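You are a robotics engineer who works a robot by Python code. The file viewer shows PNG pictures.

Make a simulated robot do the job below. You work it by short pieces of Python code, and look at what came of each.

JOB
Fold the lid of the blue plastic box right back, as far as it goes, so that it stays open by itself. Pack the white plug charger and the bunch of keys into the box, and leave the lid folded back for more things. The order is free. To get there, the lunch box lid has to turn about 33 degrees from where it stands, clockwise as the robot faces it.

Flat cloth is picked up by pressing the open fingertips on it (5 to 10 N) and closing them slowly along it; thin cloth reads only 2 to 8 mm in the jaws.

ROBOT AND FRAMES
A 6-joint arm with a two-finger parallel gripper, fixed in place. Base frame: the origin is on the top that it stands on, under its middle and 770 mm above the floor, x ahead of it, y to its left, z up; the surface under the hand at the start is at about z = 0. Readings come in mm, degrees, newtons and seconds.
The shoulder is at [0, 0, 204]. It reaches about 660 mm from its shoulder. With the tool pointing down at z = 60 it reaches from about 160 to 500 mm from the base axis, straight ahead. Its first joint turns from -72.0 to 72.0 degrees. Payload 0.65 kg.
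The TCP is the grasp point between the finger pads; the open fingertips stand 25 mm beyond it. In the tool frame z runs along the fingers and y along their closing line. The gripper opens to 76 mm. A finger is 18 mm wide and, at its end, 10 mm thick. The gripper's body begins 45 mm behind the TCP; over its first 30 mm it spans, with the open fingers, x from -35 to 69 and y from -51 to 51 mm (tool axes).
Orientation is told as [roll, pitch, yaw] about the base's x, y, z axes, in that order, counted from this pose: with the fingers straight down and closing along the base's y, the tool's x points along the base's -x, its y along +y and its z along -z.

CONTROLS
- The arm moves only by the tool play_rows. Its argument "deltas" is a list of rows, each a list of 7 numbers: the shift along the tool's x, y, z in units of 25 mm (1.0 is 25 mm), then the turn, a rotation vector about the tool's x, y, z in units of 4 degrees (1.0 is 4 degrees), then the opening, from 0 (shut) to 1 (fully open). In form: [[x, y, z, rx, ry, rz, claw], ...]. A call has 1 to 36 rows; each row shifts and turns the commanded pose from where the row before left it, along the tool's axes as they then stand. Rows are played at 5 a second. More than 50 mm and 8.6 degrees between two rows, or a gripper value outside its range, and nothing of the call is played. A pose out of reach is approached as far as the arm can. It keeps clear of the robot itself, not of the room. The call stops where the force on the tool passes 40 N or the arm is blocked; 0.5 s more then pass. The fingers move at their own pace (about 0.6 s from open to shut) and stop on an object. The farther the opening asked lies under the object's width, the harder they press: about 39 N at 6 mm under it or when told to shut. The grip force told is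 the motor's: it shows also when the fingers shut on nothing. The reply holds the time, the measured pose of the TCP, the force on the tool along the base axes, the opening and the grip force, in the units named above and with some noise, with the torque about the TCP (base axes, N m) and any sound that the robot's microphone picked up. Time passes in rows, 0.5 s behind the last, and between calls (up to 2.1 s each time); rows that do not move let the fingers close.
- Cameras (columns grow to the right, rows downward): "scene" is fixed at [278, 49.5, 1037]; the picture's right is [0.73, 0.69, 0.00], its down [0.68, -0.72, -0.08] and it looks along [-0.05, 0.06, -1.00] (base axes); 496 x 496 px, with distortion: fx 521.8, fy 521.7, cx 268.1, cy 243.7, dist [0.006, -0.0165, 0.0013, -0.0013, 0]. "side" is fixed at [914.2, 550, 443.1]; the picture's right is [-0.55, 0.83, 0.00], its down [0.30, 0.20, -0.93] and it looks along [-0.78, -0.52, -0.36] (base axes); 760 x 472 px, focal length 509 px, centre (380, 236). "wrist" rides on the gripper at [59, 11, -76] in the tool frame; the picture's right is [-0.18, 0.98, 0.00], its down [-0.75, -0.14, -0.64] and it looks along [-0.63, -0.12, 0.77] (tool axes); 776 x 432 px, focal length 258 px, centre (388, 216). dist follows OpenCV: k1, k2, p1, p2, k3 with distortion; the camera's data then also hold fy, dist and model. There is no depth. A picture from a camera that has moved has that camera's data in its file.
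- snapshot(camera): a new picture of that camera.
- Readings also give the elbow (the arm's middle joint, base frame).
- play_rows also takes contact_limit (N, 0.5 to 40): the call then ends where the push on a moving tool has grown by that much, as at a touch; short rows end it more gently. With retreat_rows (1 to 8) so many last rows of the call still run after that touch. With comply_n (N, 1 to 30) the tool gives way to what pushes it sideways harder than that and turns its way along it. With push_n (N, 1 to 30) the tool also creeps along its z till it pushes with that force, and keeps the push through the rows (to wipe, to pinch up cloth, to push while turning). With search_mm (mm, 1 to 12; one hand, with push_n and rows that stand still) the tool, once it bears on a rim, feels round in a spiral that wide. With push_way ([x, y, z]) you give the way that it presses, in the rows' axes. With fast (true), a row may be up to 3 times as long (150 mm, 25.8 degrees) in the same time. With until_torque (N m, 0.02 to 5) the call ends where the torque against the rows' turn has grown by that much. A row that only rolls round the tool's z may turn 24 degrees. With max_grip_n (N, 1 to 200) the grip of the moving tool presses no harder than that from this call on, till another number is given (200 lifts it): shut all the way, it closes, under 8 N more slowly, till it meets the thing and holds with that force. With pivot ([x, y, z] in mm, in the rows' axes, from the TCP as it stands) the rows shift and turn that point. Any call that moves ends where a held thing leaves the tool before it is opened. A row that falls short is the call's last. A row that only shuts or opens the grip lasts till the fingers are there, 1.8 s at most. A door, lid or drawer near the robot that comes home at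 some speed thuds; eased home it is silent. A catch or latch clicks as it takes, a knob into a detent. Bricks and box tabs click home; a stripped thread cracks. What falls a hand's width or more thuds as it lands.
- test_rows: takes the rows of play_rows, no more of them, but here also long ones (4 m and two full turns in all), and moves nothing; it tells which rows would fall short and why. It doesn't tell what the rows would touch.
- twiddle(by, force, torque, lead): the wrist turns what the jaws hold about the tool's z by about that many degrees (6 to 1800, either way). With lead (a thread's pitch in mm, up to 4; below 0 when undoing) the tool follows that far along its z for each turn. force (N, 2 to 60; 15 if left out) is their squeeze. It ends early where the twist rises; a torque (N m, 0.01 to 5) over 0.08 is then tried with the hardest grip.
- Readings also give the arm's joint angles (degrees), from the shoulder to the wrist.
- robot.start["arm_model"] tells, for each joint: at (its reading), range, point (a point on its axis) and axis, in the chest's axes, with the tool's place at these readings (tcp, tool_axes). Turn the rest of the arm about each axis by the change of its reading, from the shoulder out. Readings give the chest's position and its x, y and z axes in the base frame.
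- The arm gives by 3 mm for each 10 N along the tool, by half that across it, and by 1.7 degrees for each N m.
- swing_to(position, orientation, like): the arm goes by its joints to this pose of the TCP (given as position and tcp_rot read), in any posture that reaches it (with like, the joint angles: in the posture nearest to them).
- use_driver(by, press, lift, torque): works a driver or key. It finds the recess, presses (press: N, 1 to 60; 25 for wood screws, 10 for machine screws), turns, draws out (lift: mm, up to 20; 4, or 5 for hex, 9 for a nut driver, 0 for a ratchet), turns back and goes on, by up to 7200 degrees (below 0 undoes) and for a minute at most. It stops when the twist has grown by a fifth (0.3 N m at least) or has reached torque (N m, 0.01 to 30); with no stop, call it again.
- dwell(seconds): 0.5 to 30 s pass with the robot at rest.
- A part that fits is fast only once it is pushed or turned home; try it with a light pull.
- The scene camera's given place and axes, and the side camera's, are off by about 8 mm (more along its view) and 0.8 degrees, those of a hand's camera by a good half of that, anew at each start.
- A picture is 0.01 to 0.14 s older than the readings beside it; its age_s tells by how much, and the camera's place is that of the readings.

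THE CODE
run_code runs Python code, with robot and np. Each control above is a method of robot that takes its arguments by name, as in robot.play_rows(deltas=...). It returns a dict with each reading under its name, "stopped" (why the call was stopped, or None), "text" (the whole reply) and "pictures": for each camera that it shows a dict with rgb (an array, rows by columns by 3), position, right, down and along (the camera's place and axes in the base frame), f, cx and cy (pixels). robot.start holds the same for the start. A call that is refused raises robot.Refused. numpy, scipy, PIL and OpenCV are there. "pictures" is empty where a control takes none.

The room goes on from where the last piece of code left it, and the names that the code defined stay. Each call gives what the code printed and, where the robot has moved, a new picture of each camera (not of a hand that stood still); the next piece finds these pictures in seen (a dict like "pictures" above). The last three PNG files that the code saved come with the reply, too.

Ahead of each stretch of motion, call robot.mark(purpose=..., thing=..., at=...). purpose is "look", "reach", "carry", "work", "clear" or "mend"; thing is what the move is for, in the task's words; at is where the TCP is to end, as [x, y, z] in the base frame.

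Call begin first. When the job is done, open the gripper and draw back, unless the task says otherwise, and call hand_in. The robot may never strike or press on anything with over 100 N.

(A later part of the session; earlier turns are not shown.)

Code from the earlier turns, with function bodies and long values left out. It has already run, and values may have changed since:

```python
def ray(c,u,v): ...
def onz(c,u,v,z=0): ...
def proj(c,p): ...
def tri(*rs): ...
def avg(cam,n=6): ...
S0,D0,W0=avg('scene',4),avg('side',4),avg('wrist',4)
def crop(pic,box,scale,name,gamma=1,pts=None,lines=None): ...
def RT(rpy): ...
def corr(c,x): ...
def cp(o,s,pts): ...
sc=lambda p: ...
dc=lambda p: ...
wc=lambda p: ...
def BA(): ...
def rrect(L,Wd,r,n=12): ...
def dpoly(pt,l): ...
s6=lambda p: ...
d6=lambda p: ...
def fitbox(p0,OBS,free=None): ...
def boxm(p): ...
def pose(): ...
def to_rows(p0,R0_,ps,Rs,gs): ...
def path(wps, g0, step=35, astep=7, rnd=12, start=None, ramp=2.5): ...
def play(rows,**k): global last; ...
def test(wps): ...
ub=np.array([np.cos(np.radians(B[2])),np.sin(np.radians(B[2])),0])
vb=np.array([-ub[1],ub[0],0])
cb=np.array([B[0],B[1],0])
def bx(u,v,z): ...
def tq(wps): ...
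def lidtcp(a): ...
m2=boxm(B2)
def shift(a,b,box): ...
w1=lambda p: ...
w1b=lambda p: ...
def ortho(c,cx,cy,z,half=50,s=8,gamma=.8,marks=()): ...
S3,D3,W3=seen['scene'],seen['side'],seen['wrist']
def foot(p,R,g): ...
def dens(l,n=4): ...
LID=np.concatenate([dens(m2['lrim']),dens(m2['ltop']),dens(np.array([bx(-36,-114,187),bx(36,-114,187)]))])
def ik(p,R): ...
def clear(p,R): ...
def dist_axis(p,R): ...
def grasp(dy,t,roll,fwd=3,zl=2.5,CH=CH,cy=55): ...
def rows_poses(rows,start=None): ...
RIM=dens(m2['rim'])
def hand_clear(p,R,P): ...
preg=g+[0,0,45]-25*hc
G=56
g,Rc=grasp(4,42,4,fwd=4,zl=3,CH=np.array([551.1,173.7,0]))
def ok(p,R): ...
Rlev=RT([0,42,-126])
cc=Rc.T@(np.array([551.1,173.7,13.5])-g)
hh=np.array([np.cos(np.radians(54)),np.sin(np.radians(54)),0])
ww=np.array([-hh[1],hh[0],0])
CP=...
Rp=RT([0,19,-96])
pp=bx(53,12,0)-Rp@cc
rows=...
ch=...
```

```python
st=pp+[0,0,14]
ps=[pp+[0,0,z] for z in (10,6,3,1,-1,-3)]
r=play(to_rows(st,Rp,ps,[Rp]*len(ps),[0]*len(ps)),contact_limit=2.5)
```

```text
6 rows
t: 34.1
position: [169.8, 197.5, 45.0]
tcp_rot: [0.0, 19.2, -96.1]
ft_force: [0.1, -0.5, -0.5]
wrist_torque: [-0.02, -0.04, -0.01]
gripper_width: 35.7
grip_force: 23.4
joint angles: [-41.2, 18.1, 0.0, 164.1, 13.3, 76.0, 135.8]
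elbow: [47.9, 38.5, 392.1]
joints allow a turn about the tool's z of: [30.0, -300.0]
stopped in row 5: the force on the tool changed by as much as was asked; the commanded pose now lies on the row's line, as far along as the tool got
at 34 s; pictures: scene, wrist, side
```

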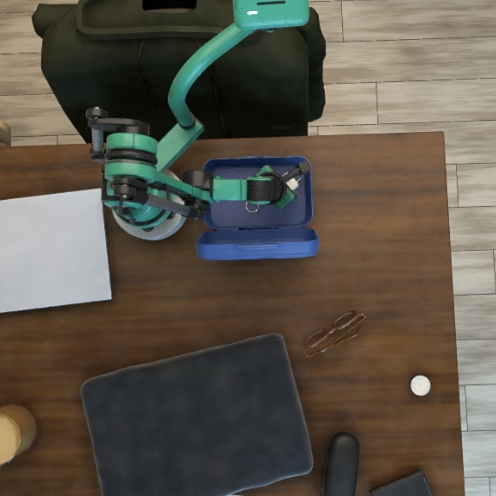

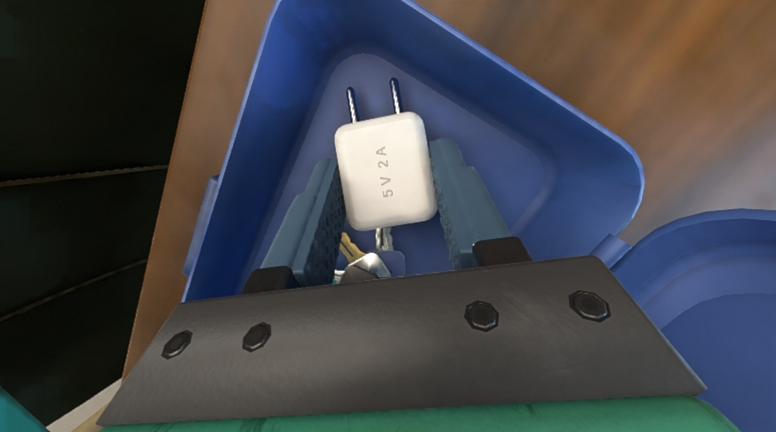

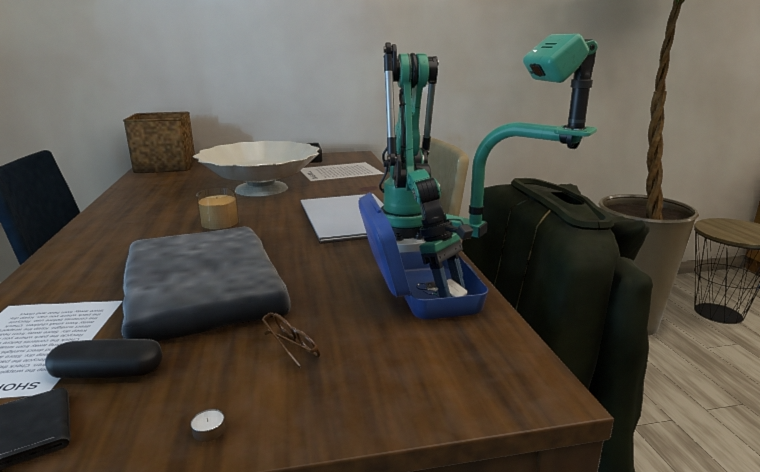

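```python
p0,Ra=pose(); end=bx(185,-45,250); Re=RT([0,8,-90])
rows=[[0,0,0,0,0,0,50/76]]+path([(p0+[3,3,75],Ra,50),(bx(125,0,205),RT([0,12,-93]),76),(end,Re,76)],50,step=32,rnd=14,ramp=3)
print(robot.test_rows(deltas=rows)['text'])
ch=[(round(dist_axis(p,R)),round(hand_clear(p,R,LID)),round(hand_clear(p,R,RIM))) for p,R in rows_poses(rows)];print(ch)
assert min(c[1] for c in ch)>22 and min(c[2] for c in ch)>8
robot.mark(purpose='clear',thing='white plug charger',at=end.tolist())
r=play(rows)
```

```text
every row is in reach
[(86, 29, 19), (87, 33, 18), (93, 27, 14), (107, 31, 29), (126, 37, 53), (146, 41, 74), (147, 47, 97), (147, 66, 120), (147, 87, 140), (147, 96, 158), (147, 104, 173), (147, 109, 183), (146, 111, 186)]
13 rows
t: 37.3
position: [303.0, 254.9, 251.5]
tcp_rot: [-0.5, 7.8, -89.9]
ft_force: [0.0, -0.1, -0.3]
wrist_torque: [0.0, -0.02, -0.01]
gripper_width: 75.7
grip_force: 0.1
joint angles: [-37.5, 25.4, 0.0, 81.2, 6.4, 85.5, 127.2]
elbow: [67.4, 51.0, 386.0]
joints allow a turn about the tool's z of: [40.0, -300.0]
at 37 s; pictures: scene, wrist, side
```

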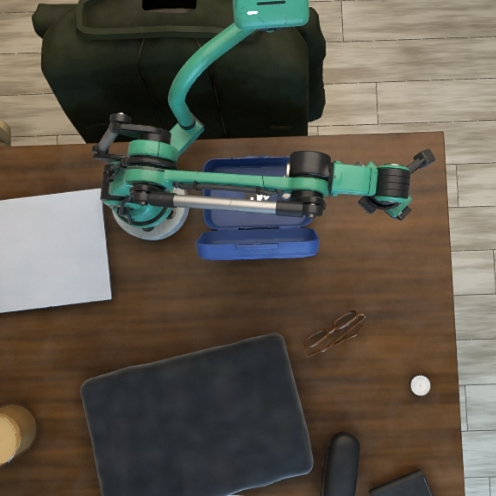

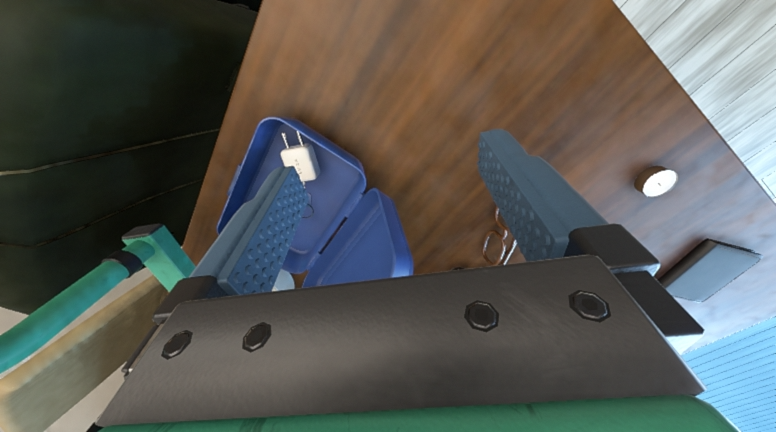

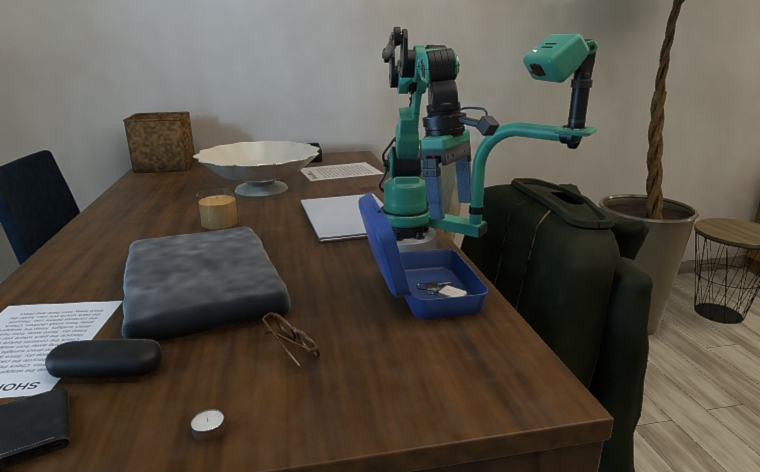

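```python
D6,S6=avg('side',3),avg('scene',3)
print('lid since release',shift(D3,D6,(352,190,372,225)),'box',shift(D0,D6,(468,280,495,318)),'glasses',shift(S0,S6,(300,305,370,362)),'tealight',shift(S0,S6,(405,370,436,400)))
c=corr(D6,np.array([-1.21,-1.13,-3.53,-0.02,-0.29,0.01]))
crop(c,(340,175,500,335),6,'a.png',0.6,lines=[proj(c,m2[k]) for k in('rim','lrim','ltop')])
```

```text
lid since release [-0.0, 0.01] box [-0.59, -0.15] glasses [-0.07, 0.04] tealight [0.0, -0.01]
at 37 s; pictures: a.png
```

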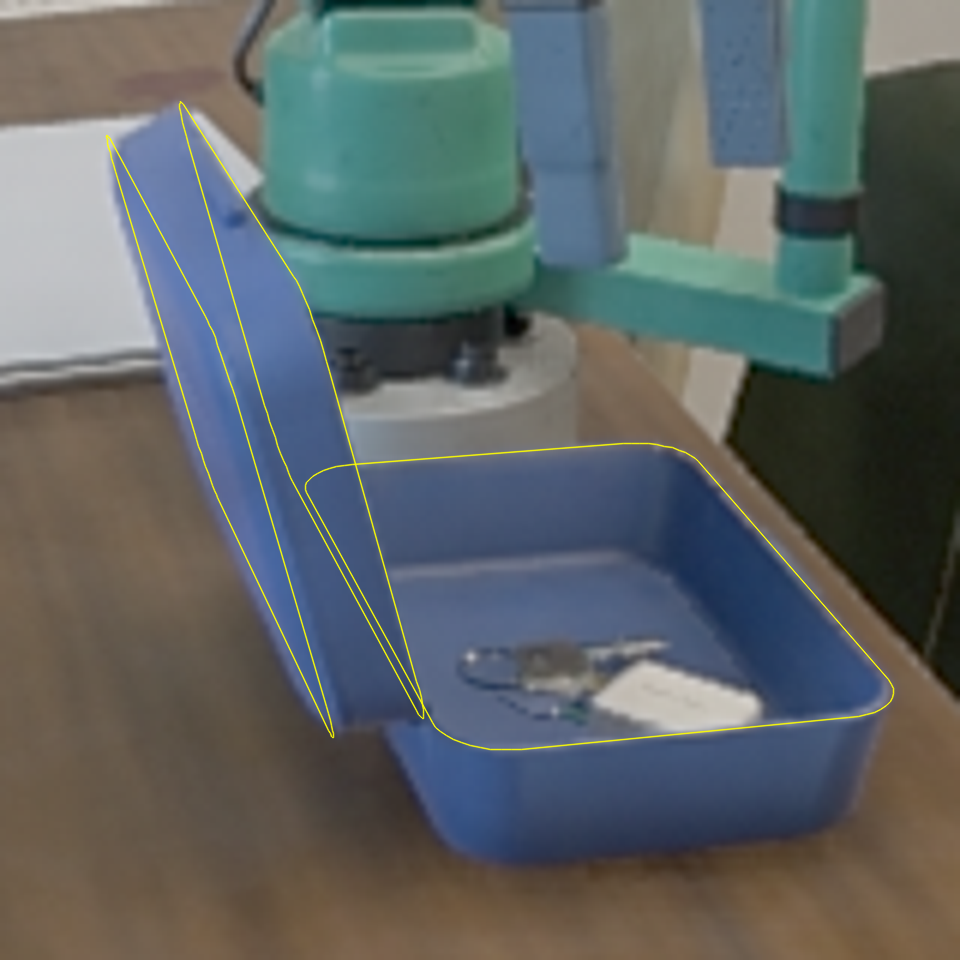

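Request:
hand_in()

```text
Handed in.
```

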